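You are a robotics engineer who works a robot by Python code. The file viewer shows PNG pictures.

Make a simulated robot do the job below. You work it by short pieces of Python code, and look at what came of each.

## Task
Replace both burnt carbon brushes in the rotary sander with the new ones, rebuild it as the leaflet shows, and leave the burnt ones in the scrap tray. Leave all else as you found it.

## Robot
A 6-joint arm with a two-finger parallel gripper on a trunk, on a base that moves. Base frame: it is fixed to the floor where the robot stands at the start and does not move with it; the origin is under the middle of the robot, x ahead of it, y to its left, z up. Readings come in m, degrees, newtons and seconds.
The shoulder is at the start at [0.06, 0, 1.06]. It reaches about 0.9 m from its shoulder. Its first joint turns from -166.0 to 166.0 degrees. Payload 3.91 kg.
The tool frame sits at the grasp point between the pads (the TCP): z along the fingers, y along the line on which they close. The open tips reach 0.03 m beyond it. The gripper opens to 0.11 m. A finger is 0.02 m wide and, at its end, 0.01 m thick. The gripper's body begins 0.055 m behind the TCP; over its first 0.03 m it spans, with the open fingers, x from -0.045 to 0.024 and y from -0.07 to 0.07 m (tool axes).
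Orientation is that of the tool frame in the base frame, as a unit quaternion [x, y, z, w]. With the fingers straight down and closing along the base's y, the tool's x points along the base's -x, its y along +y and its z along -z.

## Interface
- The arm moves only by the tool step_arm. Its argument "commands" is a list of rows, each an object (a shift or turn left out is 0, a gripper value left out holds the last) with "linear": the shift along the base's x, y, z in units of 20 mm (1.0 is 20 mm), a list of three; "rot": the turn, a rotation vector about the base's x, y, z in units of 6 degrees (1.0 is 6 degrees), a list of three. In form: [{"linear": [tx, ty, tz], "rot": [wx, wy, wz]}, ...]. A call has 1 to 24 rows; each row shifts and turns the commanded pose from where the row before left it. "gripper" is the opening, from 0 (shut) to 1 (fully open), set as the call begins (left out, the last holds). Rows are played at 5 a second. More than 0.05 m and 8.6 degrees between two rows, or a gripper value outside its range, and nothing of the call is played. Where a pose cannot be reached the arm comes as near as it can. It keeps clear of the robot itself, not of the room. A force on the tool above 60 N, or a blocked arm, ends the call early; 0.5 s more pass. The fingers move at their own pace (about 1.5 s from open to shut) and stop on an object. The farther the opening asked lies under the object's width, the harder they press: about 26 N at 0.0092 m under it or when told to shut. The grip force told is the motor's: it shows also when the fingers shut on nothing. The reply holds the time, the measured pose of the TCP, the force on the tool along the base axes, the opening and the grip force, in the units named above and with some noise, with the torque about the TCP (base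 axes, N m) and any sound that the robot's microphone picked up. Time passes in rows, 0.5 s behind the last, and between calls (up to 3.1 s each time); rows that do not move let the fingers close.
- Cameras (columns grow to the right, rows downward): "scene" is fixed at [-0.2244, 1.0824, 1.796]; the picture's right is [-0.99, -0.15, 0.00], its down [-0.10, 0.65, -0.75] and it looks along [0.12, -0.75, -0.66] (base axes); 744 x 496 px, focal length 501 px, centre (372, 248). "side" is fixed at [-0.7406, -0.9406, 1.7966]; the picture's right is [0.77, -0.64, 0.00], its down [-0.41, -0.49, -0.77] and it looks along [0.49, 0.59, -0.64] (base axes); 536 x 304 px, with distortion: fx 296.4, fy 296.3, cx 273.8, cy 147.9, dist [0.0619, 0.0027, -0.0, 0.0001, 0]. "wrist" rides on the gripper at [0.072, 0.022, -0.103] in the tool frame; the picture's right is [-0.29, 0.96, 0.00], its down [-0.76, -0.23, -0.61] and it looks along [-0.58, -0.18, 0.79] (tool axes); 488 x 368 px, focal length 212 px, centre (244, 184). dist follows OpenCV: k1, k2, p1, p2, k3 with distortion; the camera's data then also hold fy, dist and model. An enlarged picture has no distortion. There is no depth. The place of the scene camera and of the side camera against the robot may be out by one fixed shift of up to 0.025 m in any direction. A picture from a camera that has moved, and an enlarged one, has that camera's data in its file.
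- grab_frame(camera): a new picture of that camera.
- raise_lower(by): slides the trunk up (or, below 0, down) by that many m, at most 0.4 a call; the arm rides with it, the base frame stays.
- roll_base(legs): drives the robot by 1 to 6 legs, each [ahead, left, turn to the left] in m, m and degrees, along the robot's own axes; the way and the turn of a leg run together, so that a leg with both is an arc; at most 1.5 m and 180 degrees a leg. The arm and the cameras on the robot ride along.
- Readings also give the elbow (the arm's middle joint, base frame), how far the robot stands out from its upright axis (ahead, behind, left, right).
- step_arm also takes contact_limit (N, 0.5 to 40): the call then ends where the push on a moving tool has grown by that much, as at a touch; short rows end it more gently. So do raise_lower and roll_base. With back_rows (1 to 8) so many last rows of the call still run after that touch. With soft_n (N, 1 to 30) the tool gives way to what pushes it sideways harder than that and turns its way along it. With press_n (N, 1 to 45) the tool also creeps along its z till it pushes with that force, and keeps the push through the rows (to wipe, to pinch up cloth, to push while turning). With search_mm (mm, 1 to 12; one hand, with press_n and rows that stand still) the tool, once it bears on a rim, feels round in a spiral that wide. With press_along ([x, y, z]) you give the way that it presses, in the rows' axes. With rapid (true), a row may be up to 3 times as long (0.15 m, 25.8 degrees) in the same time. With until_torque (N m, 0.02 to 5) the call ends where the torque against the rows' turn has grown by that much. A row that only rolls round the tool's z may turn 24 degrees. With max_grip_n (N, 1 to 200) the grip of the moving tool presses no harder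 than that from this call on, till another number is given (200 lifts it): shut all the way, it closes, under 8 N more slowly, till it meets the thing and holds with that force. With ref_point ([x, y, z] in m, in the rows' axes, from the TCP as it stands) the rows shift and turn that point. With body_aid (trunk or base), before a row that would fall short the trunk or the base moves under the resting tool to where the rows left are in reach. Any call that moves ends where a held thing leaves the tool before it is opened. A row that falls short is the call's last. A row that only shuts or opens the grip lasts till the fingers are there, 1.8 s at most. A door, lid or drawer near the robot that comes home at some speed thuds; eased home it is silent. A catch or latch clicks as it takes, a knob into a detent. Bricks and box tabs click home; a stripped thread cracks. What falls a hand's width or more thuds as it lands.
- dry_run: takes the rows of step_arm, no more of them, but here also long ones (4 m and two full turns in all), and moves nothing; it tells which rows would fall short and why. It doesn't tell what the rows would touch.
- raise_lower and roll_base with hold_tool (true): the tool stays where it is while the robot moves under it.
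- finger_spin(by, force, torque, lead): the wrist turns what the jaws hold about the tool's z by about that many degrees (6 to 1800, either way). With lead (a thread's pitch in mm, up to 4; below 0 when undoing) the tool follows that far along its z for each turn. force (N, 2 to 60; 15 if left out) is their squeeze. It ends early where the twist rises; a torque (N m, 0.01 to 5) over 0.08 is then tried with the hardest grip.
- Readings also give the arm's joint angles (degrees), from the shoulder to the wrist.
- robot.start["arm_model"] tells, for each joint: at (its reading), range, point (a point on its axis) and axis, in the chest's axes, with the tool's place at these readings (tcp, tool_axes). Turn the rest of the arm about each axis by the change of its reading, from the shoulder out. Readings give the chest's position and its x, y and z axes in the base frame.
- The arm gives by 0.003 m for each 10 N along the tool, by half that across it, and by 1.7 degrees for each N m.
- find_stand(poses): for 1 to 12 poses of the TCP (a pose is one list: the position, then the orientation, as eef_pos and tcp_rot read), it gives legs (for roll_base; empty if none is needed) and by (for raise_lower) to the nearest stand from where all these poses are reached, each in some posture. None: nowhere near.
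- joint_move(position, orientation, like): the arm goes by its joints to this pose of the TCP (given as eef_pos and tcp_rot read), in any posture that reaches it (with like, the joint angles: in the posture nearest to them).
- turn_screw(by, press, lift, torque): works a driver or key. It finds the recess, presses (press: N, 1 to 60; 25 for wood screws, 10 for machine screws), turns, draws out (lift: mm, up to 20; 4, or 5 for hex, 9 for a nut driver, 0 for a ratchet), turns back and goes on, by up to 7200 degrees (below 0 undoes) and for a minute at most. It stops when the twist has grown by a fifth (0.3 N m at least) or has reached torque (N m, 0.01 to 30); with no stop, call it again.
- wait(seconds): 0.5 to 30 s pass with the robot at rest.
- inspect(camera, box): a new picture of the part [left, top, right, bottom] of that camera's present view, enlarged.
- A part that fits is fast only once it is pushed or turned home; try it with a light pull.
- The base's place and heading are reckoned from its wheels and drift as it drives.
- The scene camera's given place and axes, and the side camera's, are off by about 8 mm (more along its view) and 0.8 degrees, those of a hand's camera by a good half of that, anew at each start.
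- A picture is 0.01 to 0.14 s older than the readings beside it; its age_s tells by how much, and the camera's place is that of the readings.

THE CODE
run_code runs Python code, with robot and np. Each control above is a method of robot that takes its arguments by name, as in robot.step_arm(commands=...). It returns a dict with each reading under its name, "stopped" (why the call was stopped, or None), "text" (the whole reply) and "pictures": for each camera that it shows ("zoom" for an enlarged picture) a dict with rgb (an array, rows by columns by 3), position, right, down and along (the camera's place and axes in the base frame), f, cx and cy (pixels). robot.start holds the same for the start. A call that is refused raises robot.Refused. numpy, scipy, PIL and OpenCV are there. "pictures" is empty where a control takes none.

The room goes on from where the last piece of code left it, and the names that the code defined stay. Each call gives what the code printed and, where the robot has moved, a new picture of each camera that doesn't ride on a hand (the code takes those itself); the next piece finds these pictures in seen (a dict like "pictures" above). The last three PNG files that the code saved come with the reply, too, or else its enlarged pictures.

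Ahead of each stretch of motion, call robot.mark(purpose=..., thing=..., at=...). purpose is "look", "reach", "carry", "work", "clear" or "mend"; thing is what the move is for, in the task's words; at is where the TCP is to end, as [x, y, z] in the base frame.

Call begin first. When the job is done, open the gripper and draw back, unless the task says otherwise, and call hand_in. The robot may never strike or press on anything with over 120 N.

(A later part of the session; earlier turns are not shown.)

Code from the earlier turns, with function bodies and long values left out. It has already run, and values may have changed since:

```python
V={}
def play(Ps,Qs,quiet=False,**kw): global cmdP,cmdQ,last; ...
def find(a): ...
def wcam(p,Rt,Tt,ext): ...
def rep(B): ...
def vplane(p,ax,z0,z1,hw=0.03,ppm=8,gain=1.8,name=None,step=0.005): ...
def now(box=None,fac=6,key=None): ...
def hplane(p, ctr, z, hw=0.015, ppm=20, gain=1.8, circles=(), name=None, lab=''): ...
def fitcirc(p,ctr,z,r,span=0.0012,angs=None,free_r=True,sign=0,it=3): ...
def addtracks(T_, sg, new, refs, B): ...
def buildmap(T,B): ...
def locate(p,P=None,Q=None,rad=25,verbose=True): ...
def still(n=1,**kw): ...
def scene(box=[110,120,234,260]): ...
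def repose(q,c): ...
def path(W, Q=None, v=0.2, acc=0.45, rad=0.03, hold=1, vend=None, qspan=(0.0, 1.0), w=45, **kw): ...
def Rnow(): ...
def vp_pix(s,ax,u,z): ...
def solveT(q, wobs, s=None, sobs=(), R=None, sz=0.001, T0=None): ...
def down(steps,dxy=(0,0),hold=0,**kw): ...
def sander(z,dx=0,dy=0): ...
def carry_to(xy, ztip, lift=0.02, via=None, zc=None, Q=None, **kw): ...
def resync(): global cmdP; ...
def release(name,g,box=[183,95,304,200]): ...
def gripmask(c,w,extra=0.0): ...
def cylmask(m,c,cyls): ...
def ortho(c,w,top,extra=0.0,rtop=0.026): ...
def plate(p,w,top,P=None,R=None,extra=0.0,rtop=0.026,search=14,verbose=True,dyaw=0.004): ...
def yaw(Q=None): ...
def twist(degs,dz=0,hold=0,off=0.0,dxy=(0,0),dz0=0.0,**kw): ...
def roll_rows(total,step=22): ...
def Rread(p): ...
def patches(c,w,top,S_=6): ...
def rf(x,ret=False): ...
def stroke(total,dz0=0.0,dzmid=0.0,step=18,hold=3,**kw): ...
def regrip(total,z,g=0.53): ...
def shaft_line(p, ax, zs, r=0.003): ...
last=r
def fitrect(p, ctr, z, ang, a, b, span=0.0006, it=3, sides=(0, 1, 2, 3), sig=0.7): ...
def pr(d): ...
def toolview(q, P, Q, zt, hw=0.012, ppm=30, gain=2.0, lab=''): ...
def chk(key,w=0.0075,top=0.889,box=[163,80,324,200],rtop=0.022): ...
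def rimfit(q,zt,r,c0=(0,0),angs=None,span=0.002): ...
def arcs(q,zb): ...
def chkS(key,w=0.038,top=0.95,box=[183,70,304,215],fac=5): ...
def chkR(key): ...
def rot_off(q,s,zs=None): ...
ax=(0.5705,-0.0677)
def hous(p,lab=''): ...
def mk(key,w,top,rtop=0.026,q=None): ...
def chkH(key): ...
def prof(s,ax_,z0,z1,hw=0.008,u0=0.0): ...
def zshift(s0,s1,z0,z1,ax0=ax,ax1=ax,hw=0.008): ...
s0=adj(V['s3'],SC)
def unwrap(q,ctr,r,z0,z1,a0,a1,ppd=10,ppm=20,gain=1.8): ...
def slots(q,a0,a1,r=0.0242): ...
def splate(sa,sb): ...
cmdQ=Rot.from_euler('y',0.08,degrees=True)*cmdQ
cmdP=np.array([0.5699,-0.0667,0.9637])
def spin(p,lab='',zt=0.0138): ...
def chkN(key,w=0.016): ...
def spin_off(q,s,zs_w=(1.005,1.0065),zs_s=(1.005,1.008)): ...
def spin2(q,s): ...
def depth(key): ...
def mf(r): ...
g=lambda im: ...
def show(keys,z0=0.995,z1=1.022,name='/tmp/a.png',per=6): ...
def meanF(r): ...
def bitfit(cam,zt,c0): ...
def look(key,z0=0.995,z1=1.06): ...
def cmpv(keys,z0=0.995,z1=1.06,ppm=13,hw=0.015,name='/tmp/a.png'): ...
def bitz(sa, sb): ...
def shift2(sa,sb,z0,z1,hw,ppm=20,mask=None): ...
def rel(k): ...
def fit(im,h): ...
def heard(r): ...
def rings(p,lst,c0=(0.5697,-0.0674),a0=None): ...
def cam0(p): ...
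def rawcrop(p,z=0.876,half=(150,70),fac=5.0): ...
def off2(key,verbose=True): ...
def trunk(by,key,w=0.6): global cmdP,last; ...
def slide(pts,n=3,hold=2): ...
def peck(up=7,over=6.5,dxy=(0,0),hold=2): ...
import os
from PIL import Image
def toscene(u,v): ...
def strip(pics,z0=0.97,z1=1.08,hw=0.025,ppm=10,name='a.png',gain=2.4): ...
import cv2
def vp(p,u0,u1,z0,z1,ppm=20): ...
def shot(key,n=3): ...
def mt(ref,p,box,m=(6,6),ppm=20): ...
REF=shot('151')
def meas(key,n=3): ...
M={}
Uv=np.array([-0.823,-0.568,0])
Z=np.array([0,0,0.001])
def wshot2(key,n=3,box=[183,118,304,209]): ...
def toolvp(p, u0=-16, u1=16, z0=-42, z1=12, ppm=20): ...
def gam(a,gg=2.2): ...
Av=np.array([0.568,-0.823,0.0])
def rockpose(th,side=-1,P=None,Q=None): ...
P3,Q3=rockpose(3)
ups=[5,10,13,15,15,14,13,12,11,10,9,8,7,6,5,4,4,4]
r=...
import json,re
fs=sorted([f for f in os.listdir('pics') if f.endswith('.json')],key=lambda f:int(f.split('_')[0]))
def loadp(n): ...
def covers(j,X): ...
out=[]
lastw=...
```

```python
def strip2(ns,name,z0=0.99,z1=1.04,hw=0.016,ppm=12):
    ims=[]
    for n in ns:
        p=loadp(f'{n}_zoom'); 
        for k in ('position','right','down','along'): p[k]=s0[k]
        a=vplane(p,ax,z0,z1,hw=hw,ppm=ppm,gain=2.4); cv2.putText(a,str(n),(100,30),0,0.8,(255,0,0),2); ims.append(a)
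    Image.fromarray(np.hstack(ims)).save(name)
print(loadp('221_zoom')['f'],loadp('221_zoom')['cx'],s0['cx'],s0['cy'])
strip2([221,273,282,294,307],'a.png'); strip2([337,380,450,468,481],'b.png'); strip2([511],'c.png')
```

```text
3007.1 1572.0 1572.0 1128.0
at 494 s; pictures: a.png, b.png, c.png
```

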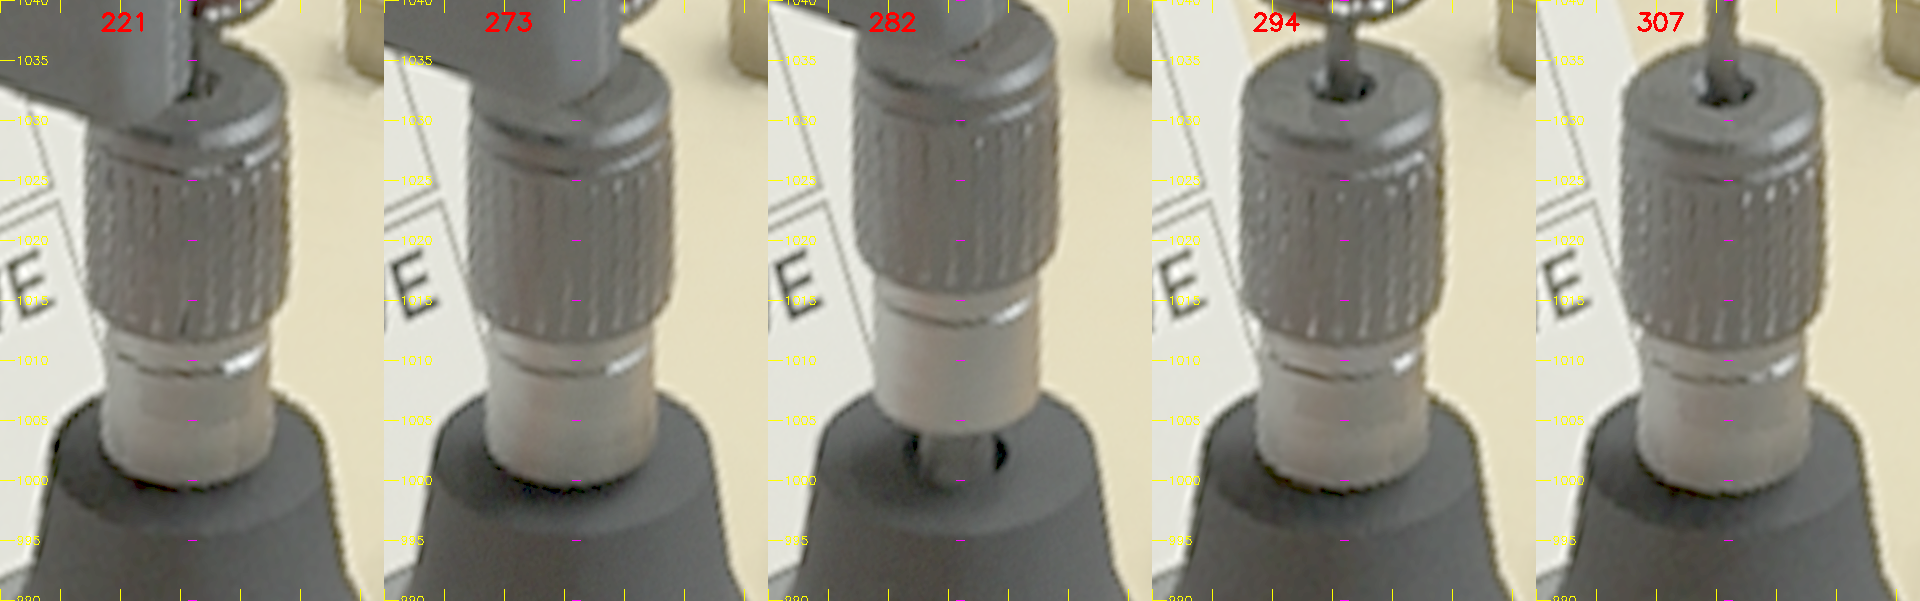

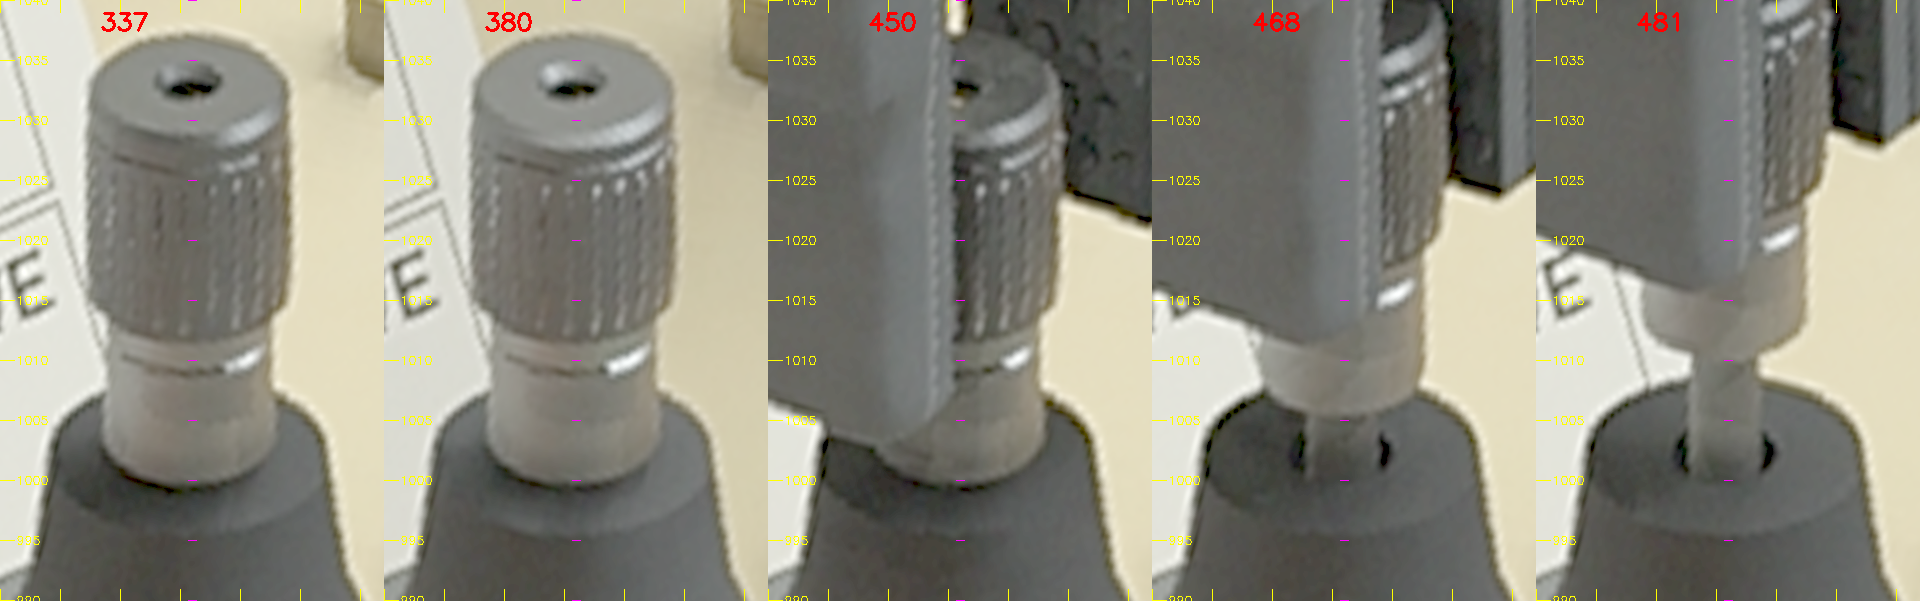

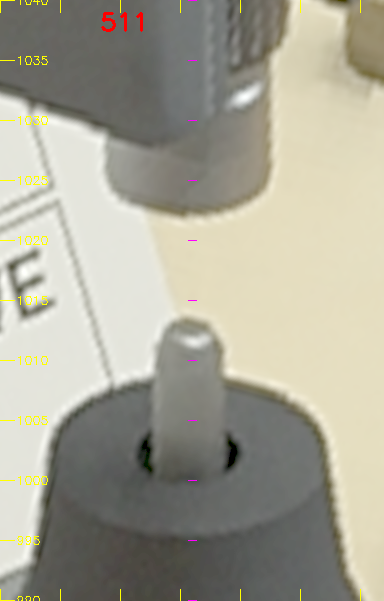

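```python
robot.mark(purpose='mend',thing='spindle',at=[0.5702,-0.0670,1.060])
P1=np.array([0.5702,-0.0670,1.060]); P0=cmdP.copy()
zs=[1.031,1.035,1.038,1.042,1.048,1.054,1.058,1.060,1.060,1.060,1.060]
r=play([np.r_[P1[:2],z] for z in zs],[cmdQ]*len(zs)); print(heard(r),meanF(r))
p=shot('156'); wshot2('156')
q=loadp('511_zoom')
for k in ('position','right','down','along'): q[k]=s0[k]
print('shaft top vs first removal',mt(q,p,(-4,3,1007,1015),(3,3)).round(2),'nose',mt(q,p,(-15,15,990,1000),(3,3)).round(2))
strip([q,p],z0=0.99,z1=1.06,hw=0.025,ppm=13)
```

```text
t=496.0 eef=[0.5713, -0.0685, 1.0579] cam=[ 0.5717 -0.0689  1.0587] cmd=[ 0.5702 -0.067   1.06  ] rotErr=[0.1  0.04 0.11] F=[0.3, 0.4, -0.6] M=[-0.01, 0.02, -0.01] w=0.0158 g=22.6 stop=None mean force: [-0.07, -0.08, -0.59] | joints allow a turn about the tool's z of: [260.0, -70.0]
[] [-0.07 -0.08 -0.59]
shaft top vs first removal [ 0.6  -0.15  0.97] nose [0.7  0.25 0.99]
at 496 s; pictures: scene, side, a.png
```

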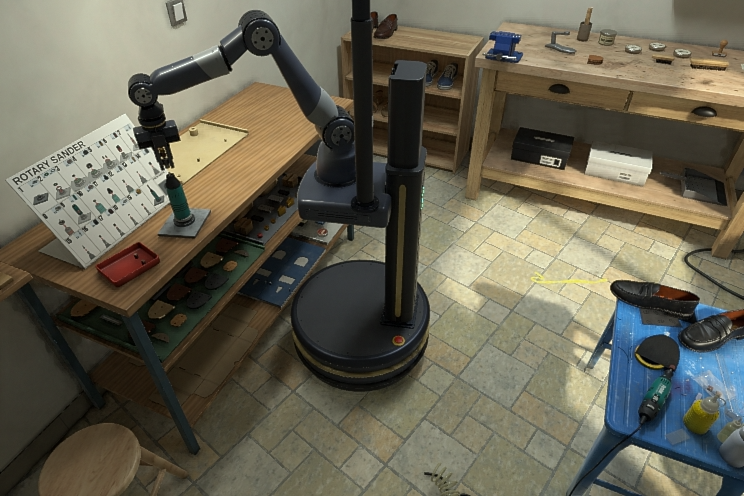

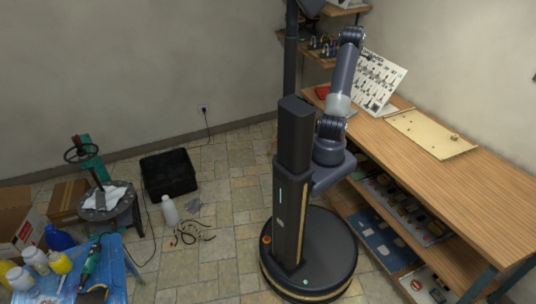

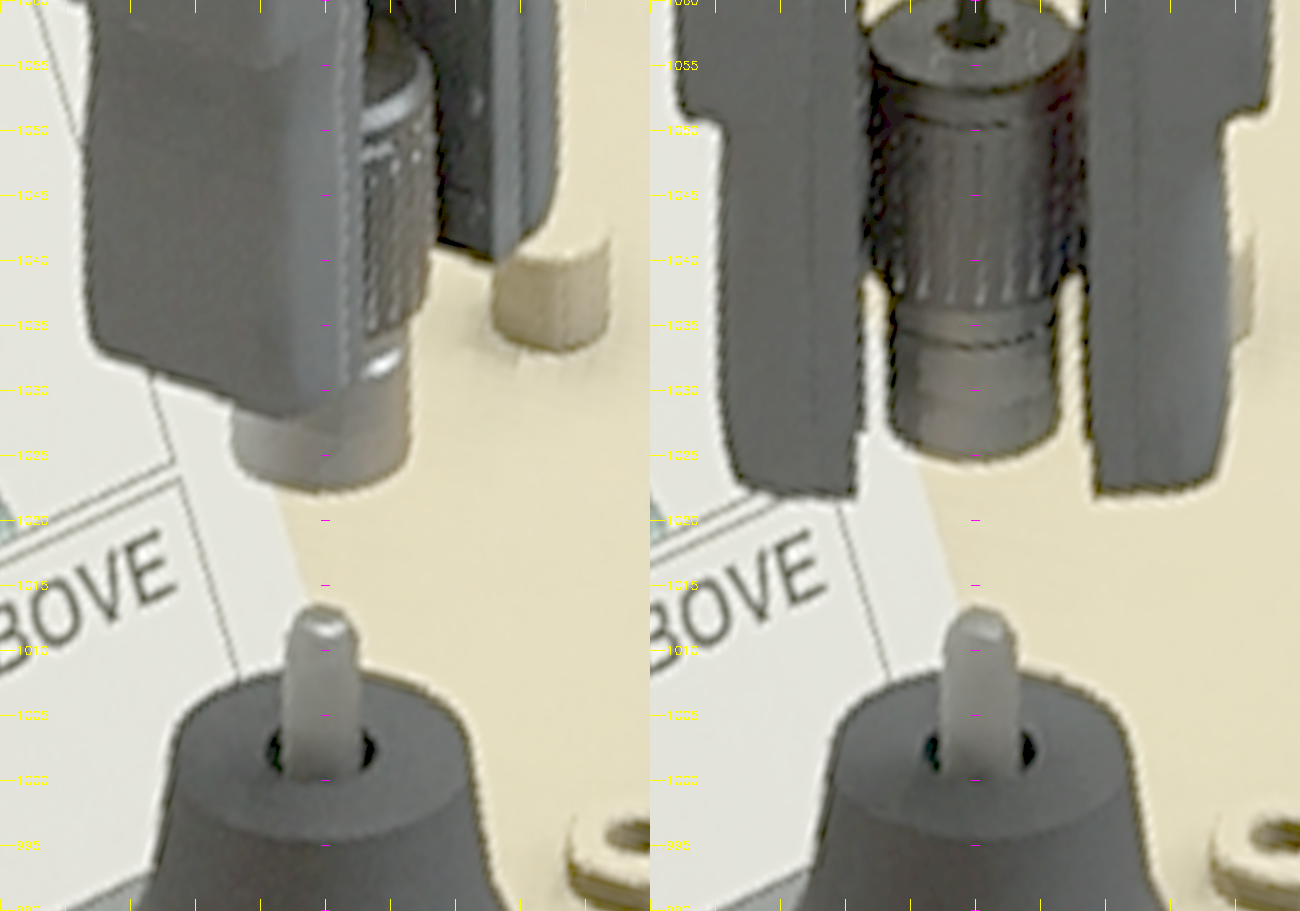

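```python
fs=sorted([f for f in os.listdir('pics') if f.endswith('.json')],key=lambda f:int(f.split('_')[0]))
res=[];lastw=None
for f in fs:
    n=int(f.split('_')[0])
    if n<490: continue
    j=json.load(open('pics/'+f)); pos=j['position']
    if f.endswith('wrist.json'): lastw=np.round(np.array(pos)*1000).astype(int).tolist()
    if pos[1]>1 and 'zoom' in f and j['f']>2900 and covers(j,[0.57,-0.067,1.008]):
        p=loadp(f[:-5])
        for k in ('position','right','down','along'): p[k]=s0[k]
        a=mt(q,p,(-4,3,1008,1015),(3,3)); 
        if a[2]>0.93:
            b=mt(q,p,(-15,15,990,1000),(3,3)); c=mt(q,p,(-6,6,998.5,1004),(3,3))
            res.append((n,lastw,a.round(2),b.round(2),c.round(2)))
for x in res: print(x[0],x[1],'shaft',x[2],'nose',x[3],'hole',x[4],'rel',(x[2]-x[3])[:2].round(2))
Image.fromarray(cv2.resize(gam(V['w156']['rgb']),None,fx=2,fy=2,interpolation=cv2.INTER_CUBIC)).save('a.png')
```

```text
511 [499, -47, 1172] shaft [0. 0. 1.] nose [0. 0. 1.] hole [0. 0. 1.] rel [0. 0.]
512 [499, -47, 1172] shaft [0. 0. 1.] nose [0. 0. 1.] hole [0. 0. 1.] rel [0. 0.]
521 [503, -395, 965] shaft [-0.05  0.    0.94] nose [0.   0.05 0.97] hole [0.  0.1 0.9] rel [-0.05 -0.05]
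522 [503, -395, 965] shaft [-0.05  0.    0.93] nose [0.   0.05 0.97] hole [0.  0.1 0.9] rel [-0.05 -0.05]
563 [498, -48, 1102] shaft [0.   0.   0.99] nose [-0.65 -3.    0.33] hole [0.   0.   0.94] rel [0.65 3.  ]
564 [498, -48, 1102] shaft [0.   0.   0.99] nose [-0.65 -3.    0.32] hole [0.05 0.05 0.94] rel [0.65 3.  ]
2568 [499, -45, 1168] shaft [1.3  0.1  0.98] nose [0.7  0.2  0.99] hole [1.15 0.1  0.8 ] rel [ 0.6 -0.1]
3142 [497, -46, 1166] shaft [ 0.9  -0.1   0.94] nose [0.7  0.2  0.99] hole [0.9  0.   0.91] rel [ 0.2 -0.3]
3173 [497, -46, 1166] shaft [ 0.9  -0.15  0.94] nose [0.7  0.2  0.99] hole [ 0.85 -0.05  0.94] rel [ 0.2  -0.35]
4768 [595, -141, 1162] shaft [ 0.6  -0.15  0.97] nose [0.7  0.25 0.99] hole [ 0.65 -0.05  0.92] rel [-0.1 -0.4]
4770 [595, -141, 1162] shaft [ 0.6  -0.15  0.97] nose [0.7  0.25 0.99] hole [ 0.65 -0.05  0.93] rel [-0.1 -0.4]
4772 [595, -141, 1162] shaft [ 0.6  -0.15  0.97] nose [0.7  0.25 0.99] hole [ 0.7  -0.05  0.92] rel [-0.1 -0.4]
at 496 s; pictures: a.png
```

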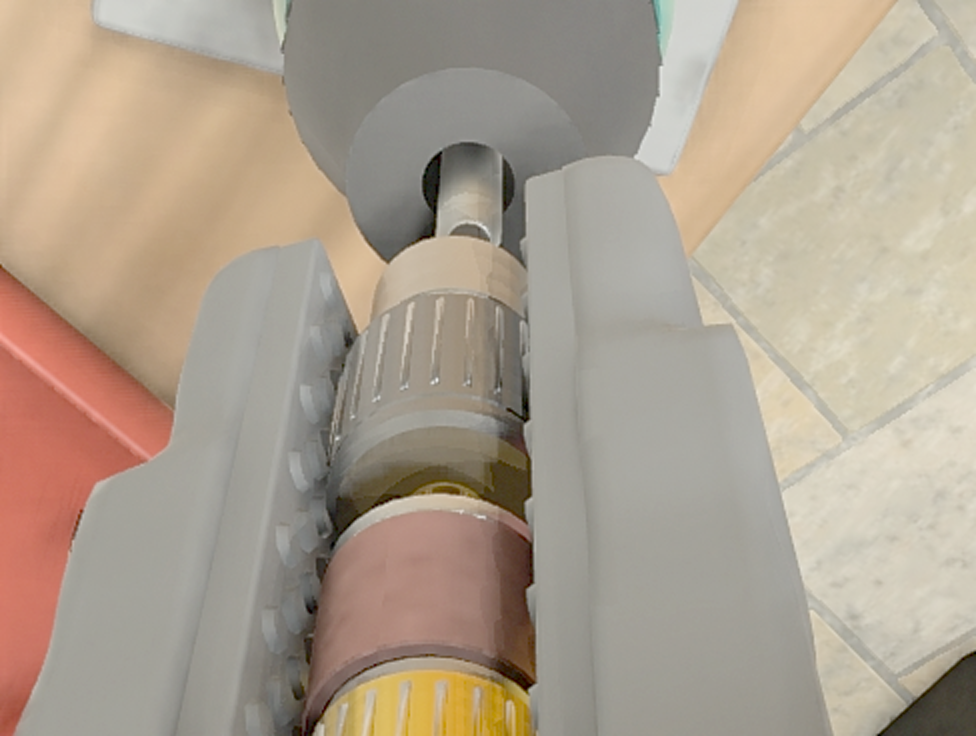

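```python
robot.mark(purpose='carry',thing='spindle',at=[0.5698,-0.0670,1.0372])
xy=np.array([0.5698,-0.0670])
zs=[1.057,1.053,1.049,1.046,1.043,1.041,1.039,1.038,1.0375,1.0375]
r=play([np.r_[xy,z] for z in zs],[cmdQ]*len(zs),contact_limit=2.5); print(heard(r))
if r['stopped']: resync()
M['157a']=meas('157a')
print(last['eef_pos'])
```

```text
t=498.2 eef=[0.5697, -0.0675, 1.0369] cam=[ 0.5699 -0.0684  1.0362] cmd=[ 0.5698 -0.067   1.0375] rotErr=[0.15 0.03 0.1 ] F=[-0.7, -0.2, 0.6] M=[-0.01, -0.01, -0.02] w=0.0158 g=22.7 stop=None joints allow a turn about the tool's z of: [260.0, -70.0]
[]
157a fingerL [ 5.85 -0.85  0.92] fingerR [-2.7  -1.05  1.  ] nose [0. 0. 1.] 
    bit [1.55 2.3  0.87] nut [1.4  2.   0.93] spindle [1.6  1.8  0.88]
[0.5697, -0.0675, 1.0369]
at 498 s; pictures: scene, side, 4780_zoom.png, 4782_zoom.png, 4784_zoom.png
```

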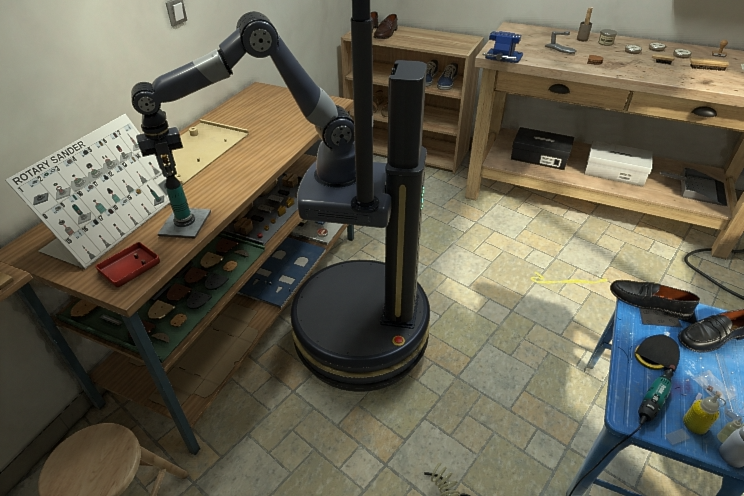

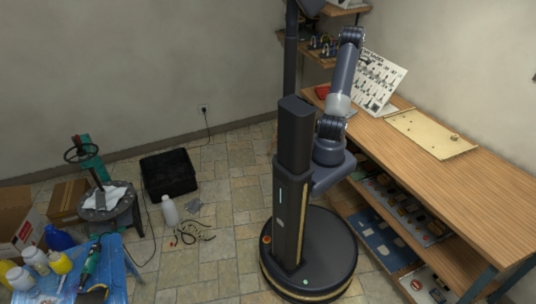

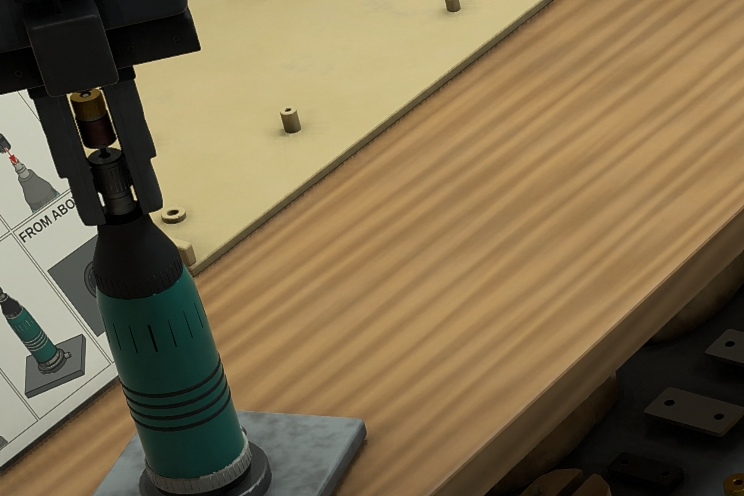

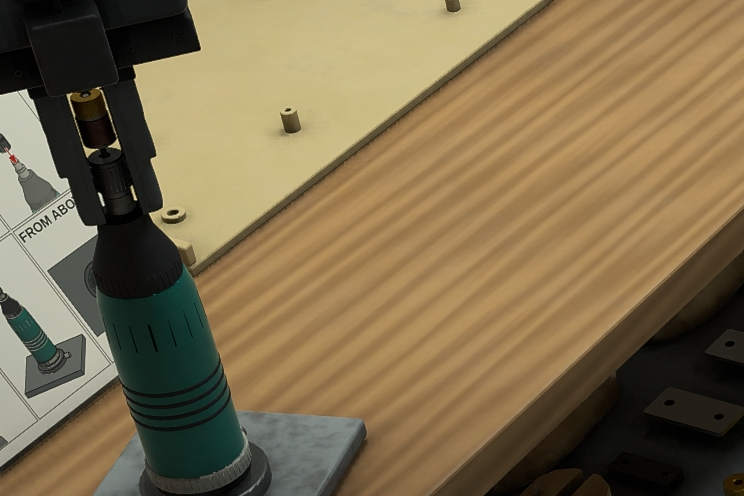

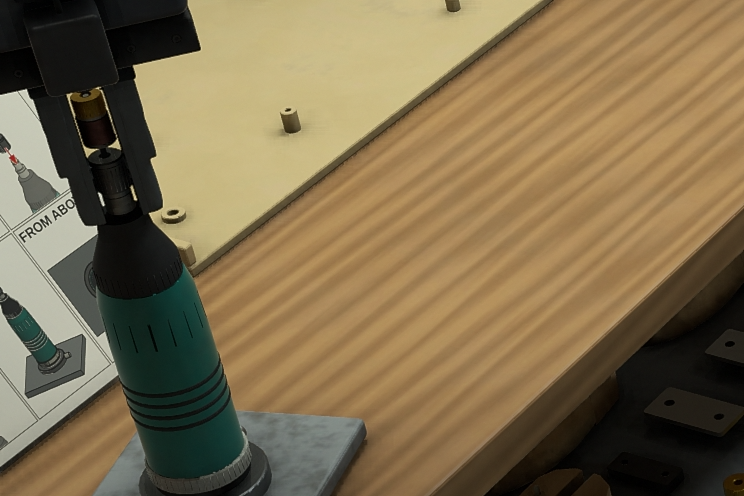

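```python
robot.mark(purpose='reach',thing='spindle with bit',at=[0.5703,-0.0666,1.102])
xy1=np.array([0.5703,-0.0666])
zs=[1.0375,1.0375,1.040,1.050,1.068,1.088,1.102,1.108]
r=play([np.r_[xy+(xy1-xy)*min(1,max(0,(z-1.0375)/0.03)),z] for z in zs],[cmdQ]*len(zs),gripper=0.22); print(heard(r))
zs=[1.108,1.107,1.105,1.103,1.102,1.102]
r=play([np.r_[xy1,z] for z in zs],[cmdQ]*len(zs),gripper=0.0,contact_limit=2.5); print(heard(r))
if r['stopped']: resync()
def measS(key):
    p=shot(key); nt=mt(REF,p,(-5,5,1024,1037),(3,4)); sp=mt(REF,p,(-5,5,997,1013),(3,3)); sl=mt(REF,p,(-9,9,1036,1043),(3,3)); no=mt(REF,p,(-26,26,962,992),(2,2))
    print(key,'sleeve',sl.round(2),'nut',nt.round(2),'spindle',sp.round(2),'nose',no.round(2)); return nt
measS('158'); strip([REF,V['s158']],z0=0.99,z1=1.085,hw=0.025)
```

```text
t=500.4 eef=[0.5716, -0.0657, 1.1068] cam=[ 0.5719 -0.0668  1.1076] cmd=[ 0.5703 -0.0666  1.108 ] rotErr=[0.08 0.   0.03] F=[-0.2, 0.2, 0.2] M=[0.0, 0.04, 0.02] w=0.0241 g=0.1 stop=None joints allow a turn about the tool's z of: [260.0, -70.0]
[]
t=502.2 eef=[0.5703, -0.0676, 1.1026] cam=[ 0.5718 -0.0674  1.1021] cmd=[ 0.5703 -0.0666  1.102 ] rotErr=[0.03 0.12 0.2 ] F=[1.0, 0.1, 0.2] M=[0.01, 0.01, 0.0] w=0.0 g=19.8 stop=None joints allow a turn about the tool's z of: [260.0, -70.0]
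[]
158 sleeve [0.9 1.7 0.9] nut [0.75 1.75 0.74] spindle [0.15 1.75 0.86] nose [0. 0. 1.]
at 502 s; pictures: scene, side, a.png
```

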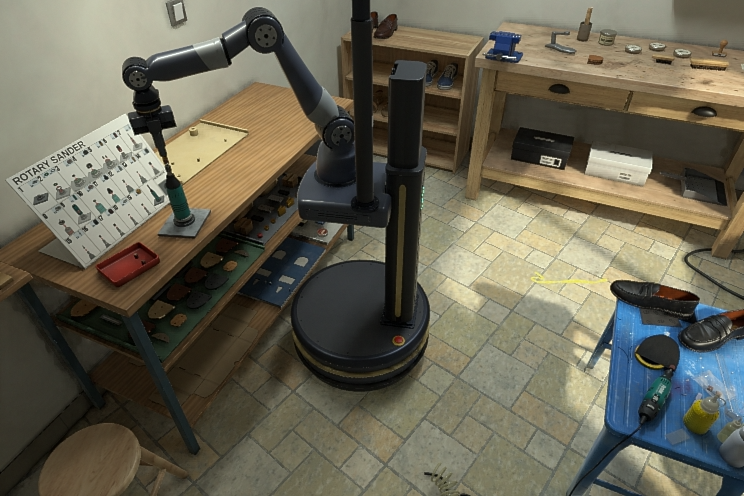

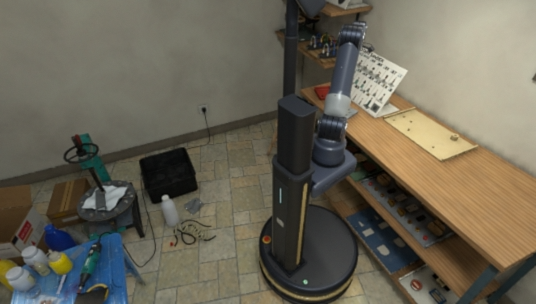

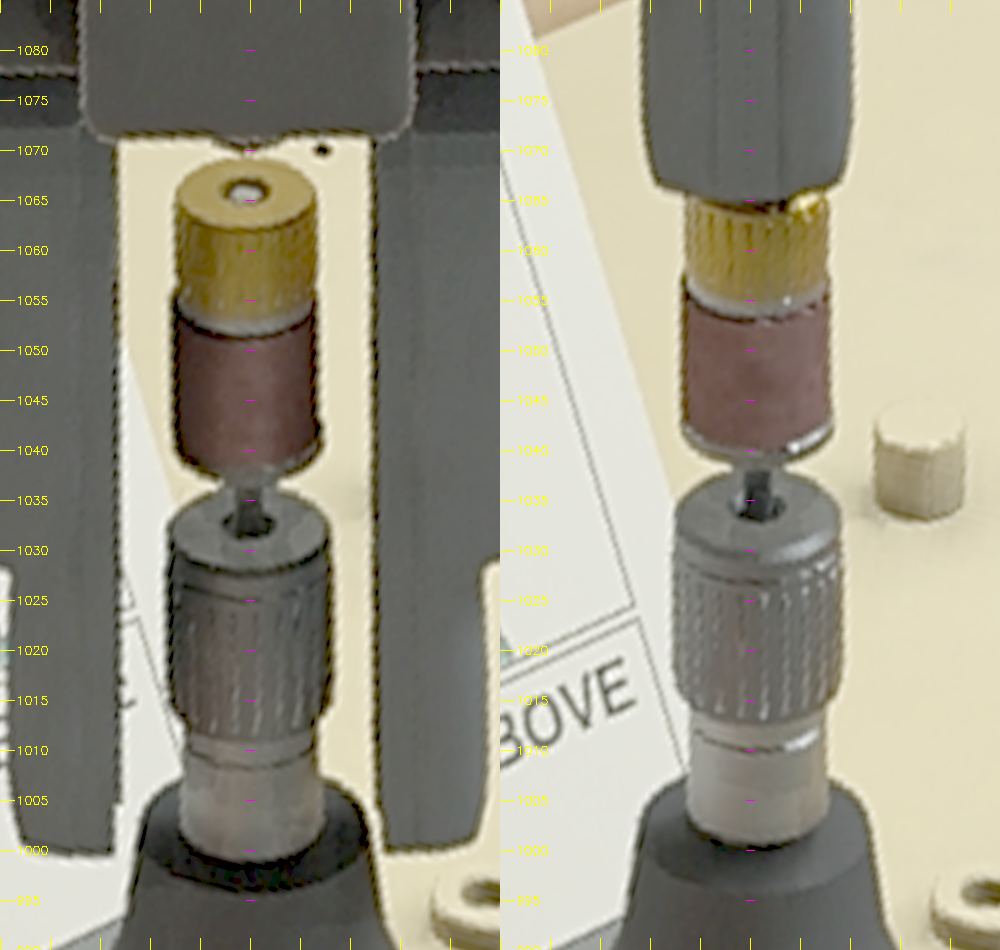

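```python
robot.mark(purpose='work',thing='spindle with bit',at=[0.5703,-0.0666,1.097])
def stepz(mm,n=2,hold=3,**kw):
    P0=cmdP.copy(); Ps=[P0-Z*mm*(i+1)/n for i in range(n)]; Ps+= [Ps[-1]]*hold
    return play(Ps,[cmdQ]*len(Ps),quiet=True,**kw)
for i,(mm,n) in enumerate([(3.2,3),(0.7,1),(0.6,1),(0.6,1),(0.6,1)]):
    r=stepz(mm,n); h=heard(r); print(i,round(cmdP[2],4),r['eef_pos'],meanF(r),h)
    nt=measS(f'159_{i}')
    if h or nt[1]<0.9: break
strip([V['s158'],V[f's159_{i}']],z0=0.99,z1=1.085,hw=0.025)
```

```text
0 1.0988 [0.5708, -0.0663, 1.0991] [-0.08 -0.2   3.3 ] []
159_0 sleeve [0.65 0.6  0.87] nut [0.4  0.65 0.75] spindle [-0.25  0.8   0.87] nose [0. 0. 1.]
at 504 s; pictures: scene, side, a.png
```

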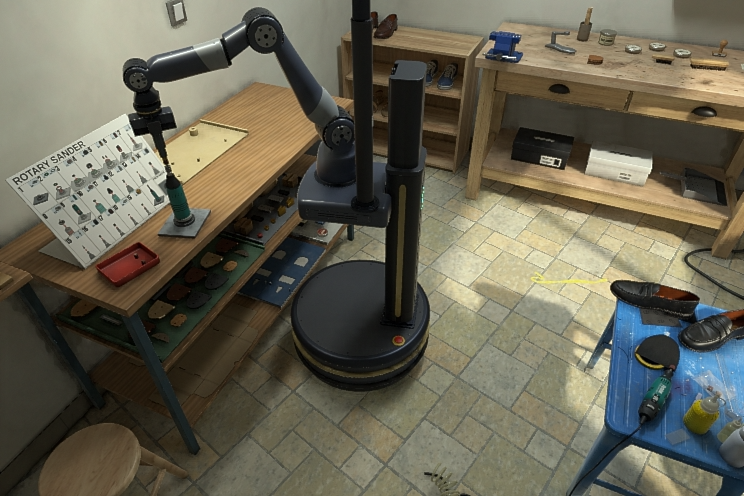

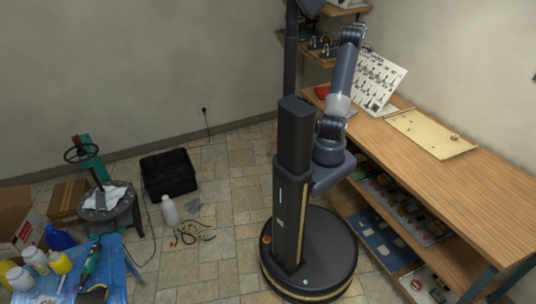

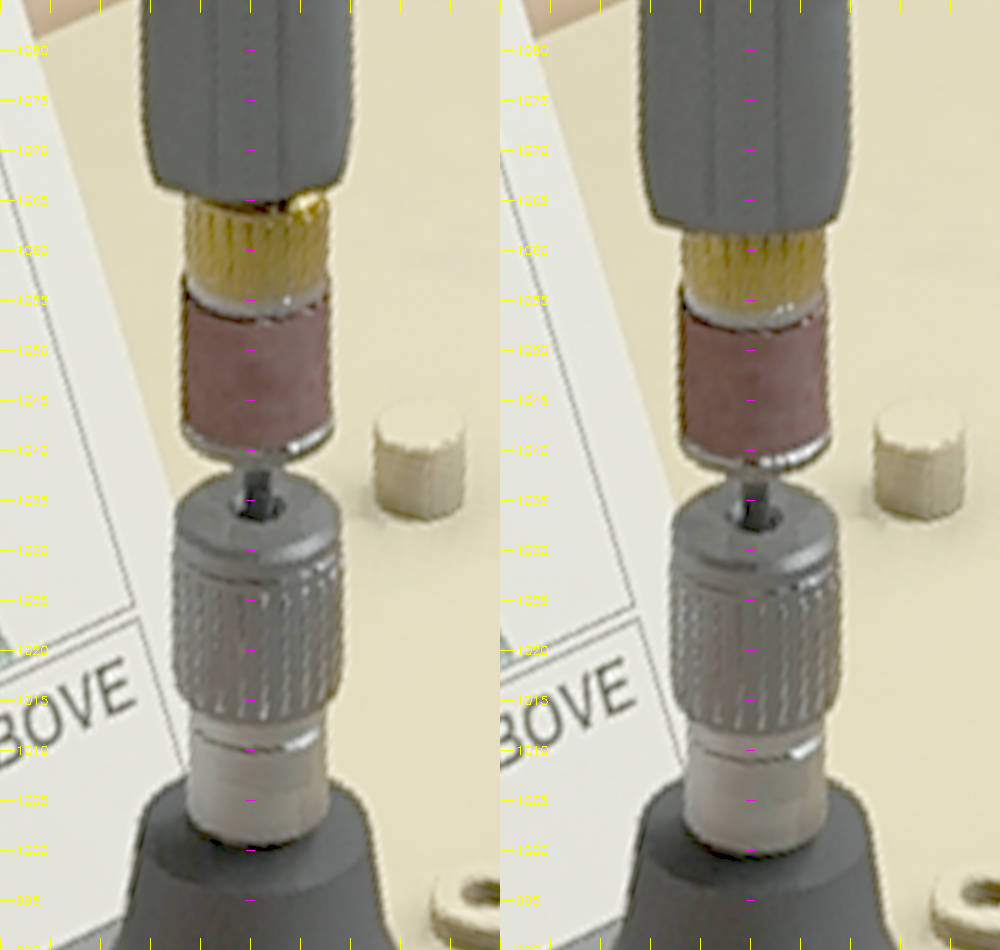

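```python
print(r['text']); print([k for k in r.keys()])
for i,(mm,n) in enumerate([(0.6,1),(0.6,1)]):
    r=stepz(mm,n); h=heard(r); print(i,round(cmdP[2],4),r['eef_pos'],meanF(r),h)
    nt=measS(f'160_{i}')
    if h: break
strip([s0,V['s159_0'],V[f's160_{i}']],z0=0.99,z1=1.065,hw=0.016,ppm=14)
```

```text
time: 503.5
eef_pos: [0.5708, -0.0663, 1.0991]
tcp_rot: [0.887, -0.461, 0.001, 0.001]
ft_force: [0.0, -0.3, 2.4]
mean force: [-0.08, -0.2, 3.3]
ft_torque: [-0.05, 0.02, -0.05]
width: 0.0
grasp_force: 19.5
joint angles: [-31.1, 35.2, 0.0, 61.7, -0.1, 83.2, -94.9]
elbow: [0.2824, -0.2312, 1.3729]
joints allow a turn about the tool's z of: [260.0, -70.0]
trunk travel left (down, up): [-0.5, 0.09]
robot x, y, heading: [0.0632, -0.3259, -1.0]
stands out: [0.561, 0.296, 0.321, 0.296]
chest position: [0.0645, -0.3233, 1.0603]
chest axes: [[0.9999, -0.017, -0.0006], [0.017, 0.9999, -0.001], [0.0006, 0.0009, 1.0]]
['stopped', 'text', 'time', 'eef_pos', 'tcp_rot', 'ft_force', 'mean force', 'ft_torque', 'width', 'grasp_force', 'joint angles', 'elbow', "joints allow a turn about the tool's z of", 'trunk travel left (down, up)', 'robot x, y, heading', 'stands out', 'chest position', 'chest axes', 'pictures']
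0 1.0982 [0.5708, -0.0662, 1.0991] [ 0.46 -0.26  3.02] []
160_0 sleeve [0.65 0.55 0.87] nut [0.45 0.6  0.76] spindle [-0.15  0.75  0.87] nose [0. 0. 1.]
1 1.0976 [0.5708, -0.0662, 1.0991] [-0.18 -0.57  2.63] []
160_1 sleeve [0.65 0.55 0.86] nut [0.45 0.65 0.76] spindle [-0.05  0.7   0.87] nose [0. 0. 1.]
at 505 s; pictures: scene, side, a.png
```

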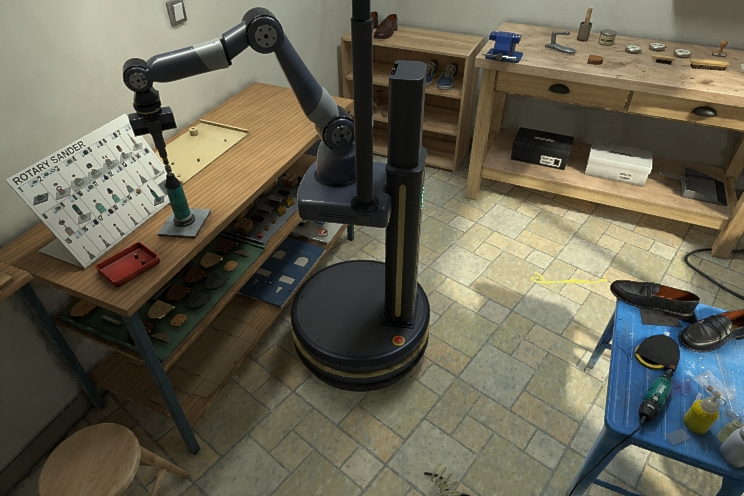

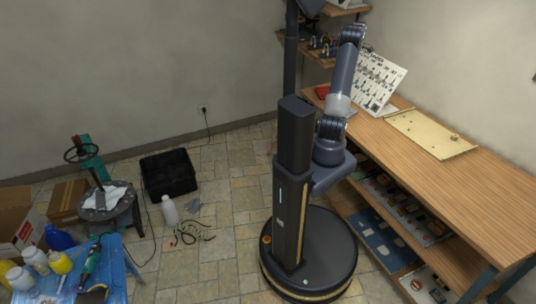

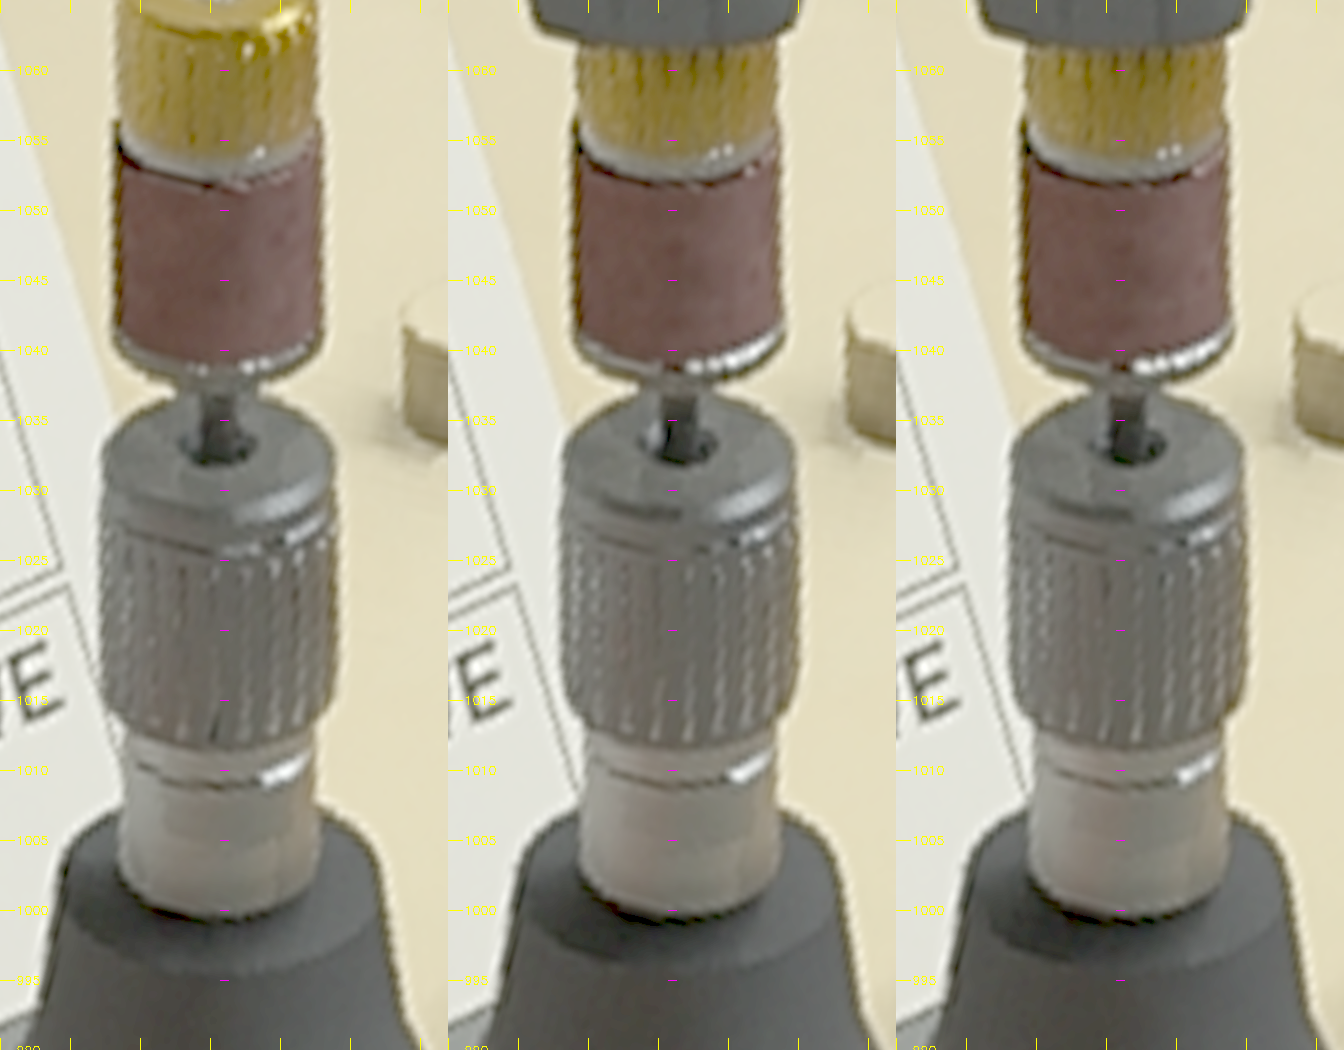

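```python
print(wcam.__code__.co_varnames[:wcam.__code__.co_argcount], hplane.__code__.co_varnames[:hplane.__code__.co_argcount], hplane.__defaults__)
p=wshot2('160',n=4,box=[200,60,281,121])
Image.fromarray(cv2.resize(gam(p['rgb']),None,fx=2.5,fy=2.5,interpolation=cv2.INTER_CUBIC)).save('a.png'); print(p['rgb'].shape,p['f'],p['cx'],p['cy'],p['position'])
```

```text
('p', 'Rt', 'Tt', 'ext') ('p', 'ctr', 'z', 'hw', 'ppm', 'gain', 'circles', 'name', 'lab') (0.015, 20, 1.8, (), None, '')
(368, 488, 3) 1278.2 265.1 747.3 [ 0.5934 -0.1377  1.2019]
at 505 s; pictures: a.png
```

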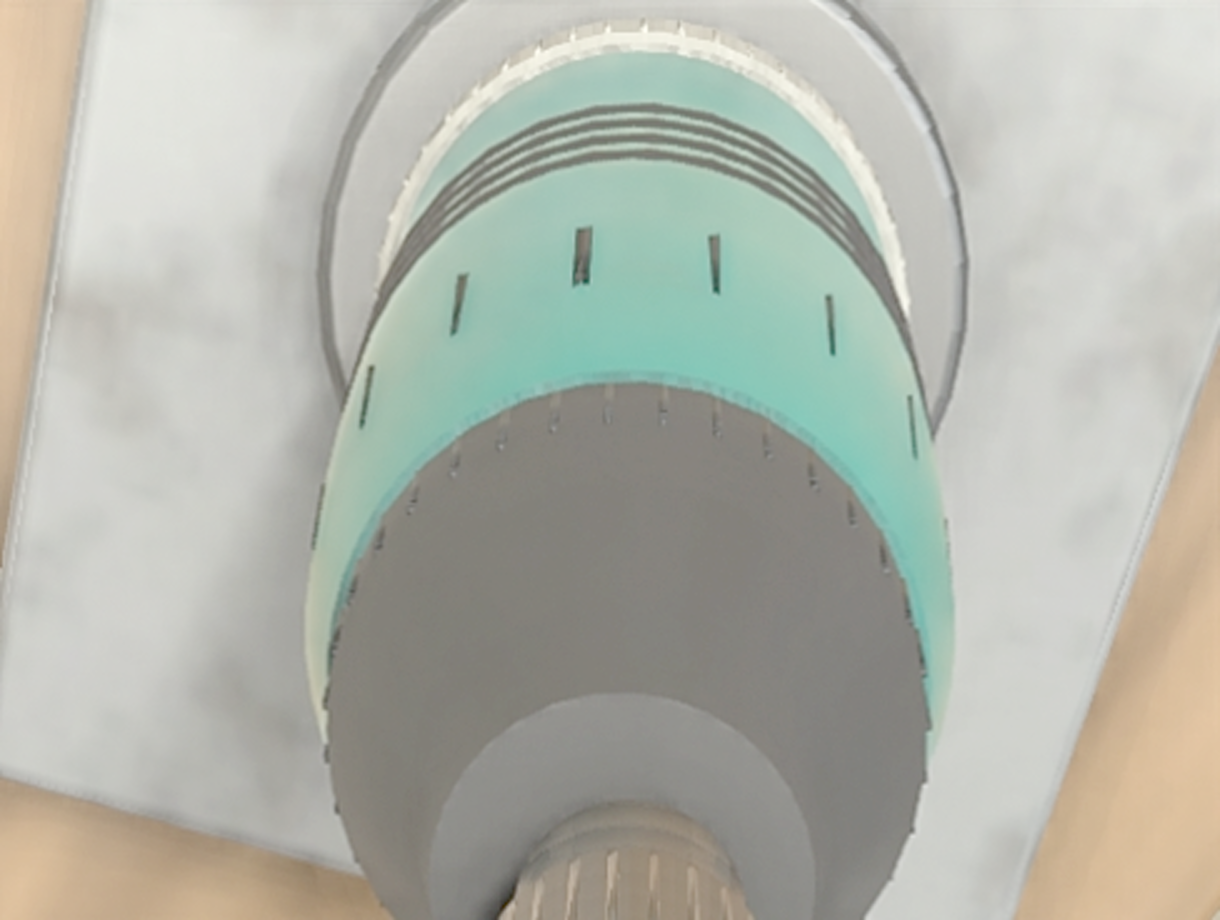

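```python
def hp(p,z,c=(0.5700,-0.0672),hw=16,ppm=25):
    us=np.arange(-hw*ppm,hw*ppm)/ppm/1000
    uu,aa=np.meshgrid(us,-us); X=np.r_[c,z]+uu[...,None]*Uv+aa[...,None]*Av; D=X-p['position']
    w=D@p['along']; x=p['cx']+p['f']*(D@p['right'])/w-0.5; y=p['cy']+p['f']*(D@p['down'])/w-0.5
    return cv2.remap(p['rgb'].astype(np.float32),x.astype(np.float32),y.astype(np.float32),cv2.INTER_CUBIC)
def grid(a,ppm=25,hw=16):
    a=np.ascontiguousarray(a)
    for k in range(-hw,hw,2):
        x=(k+hw)*ppm; cv2.line(a,(x,0),(x,10),(255,0,0),1); cv2.line(a,(0,x),(10,x),(255,0,0),1); cv2.putText(a,str(k),(x-8,24),0,0.4,(255,0,0),1); cv2.putText(a,str(-k),(12,x+4),0,0.4,(255,0,0),1)
    return a
p=wshot2('160',n=4,box=[200,85,281,146])
def stretch(a): return np.clip((a-15)*4.0,0,255).astype(np.uint8)
Image.fromarray(np.hstack([grid(stretch(hp(V[k],1.0022))) for k in ('w160','w151')])).save('a.png')
Image.fromarray(np.hstack([grid(stretch(hp(V[k],1.0022))) for k in ('w156','w153b')])).save('b.png')
for k in ('w160','w151','w156','w153b'):
    d=V[k]['position']-np.array([0.57,-0.0672,1.0022]); print(k,(d@Uv*1000).round(1),(d@Av*1000).round(1),(d[2]*1000).round(1))
```

```text
w160 20.8 71.3 199.7
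w151 20.7 71.6 137.5
w156 21.0 74.7 159.4
w153b 22.5 72.1 135.3
at 505 s; pictures: a.png, b.png
```

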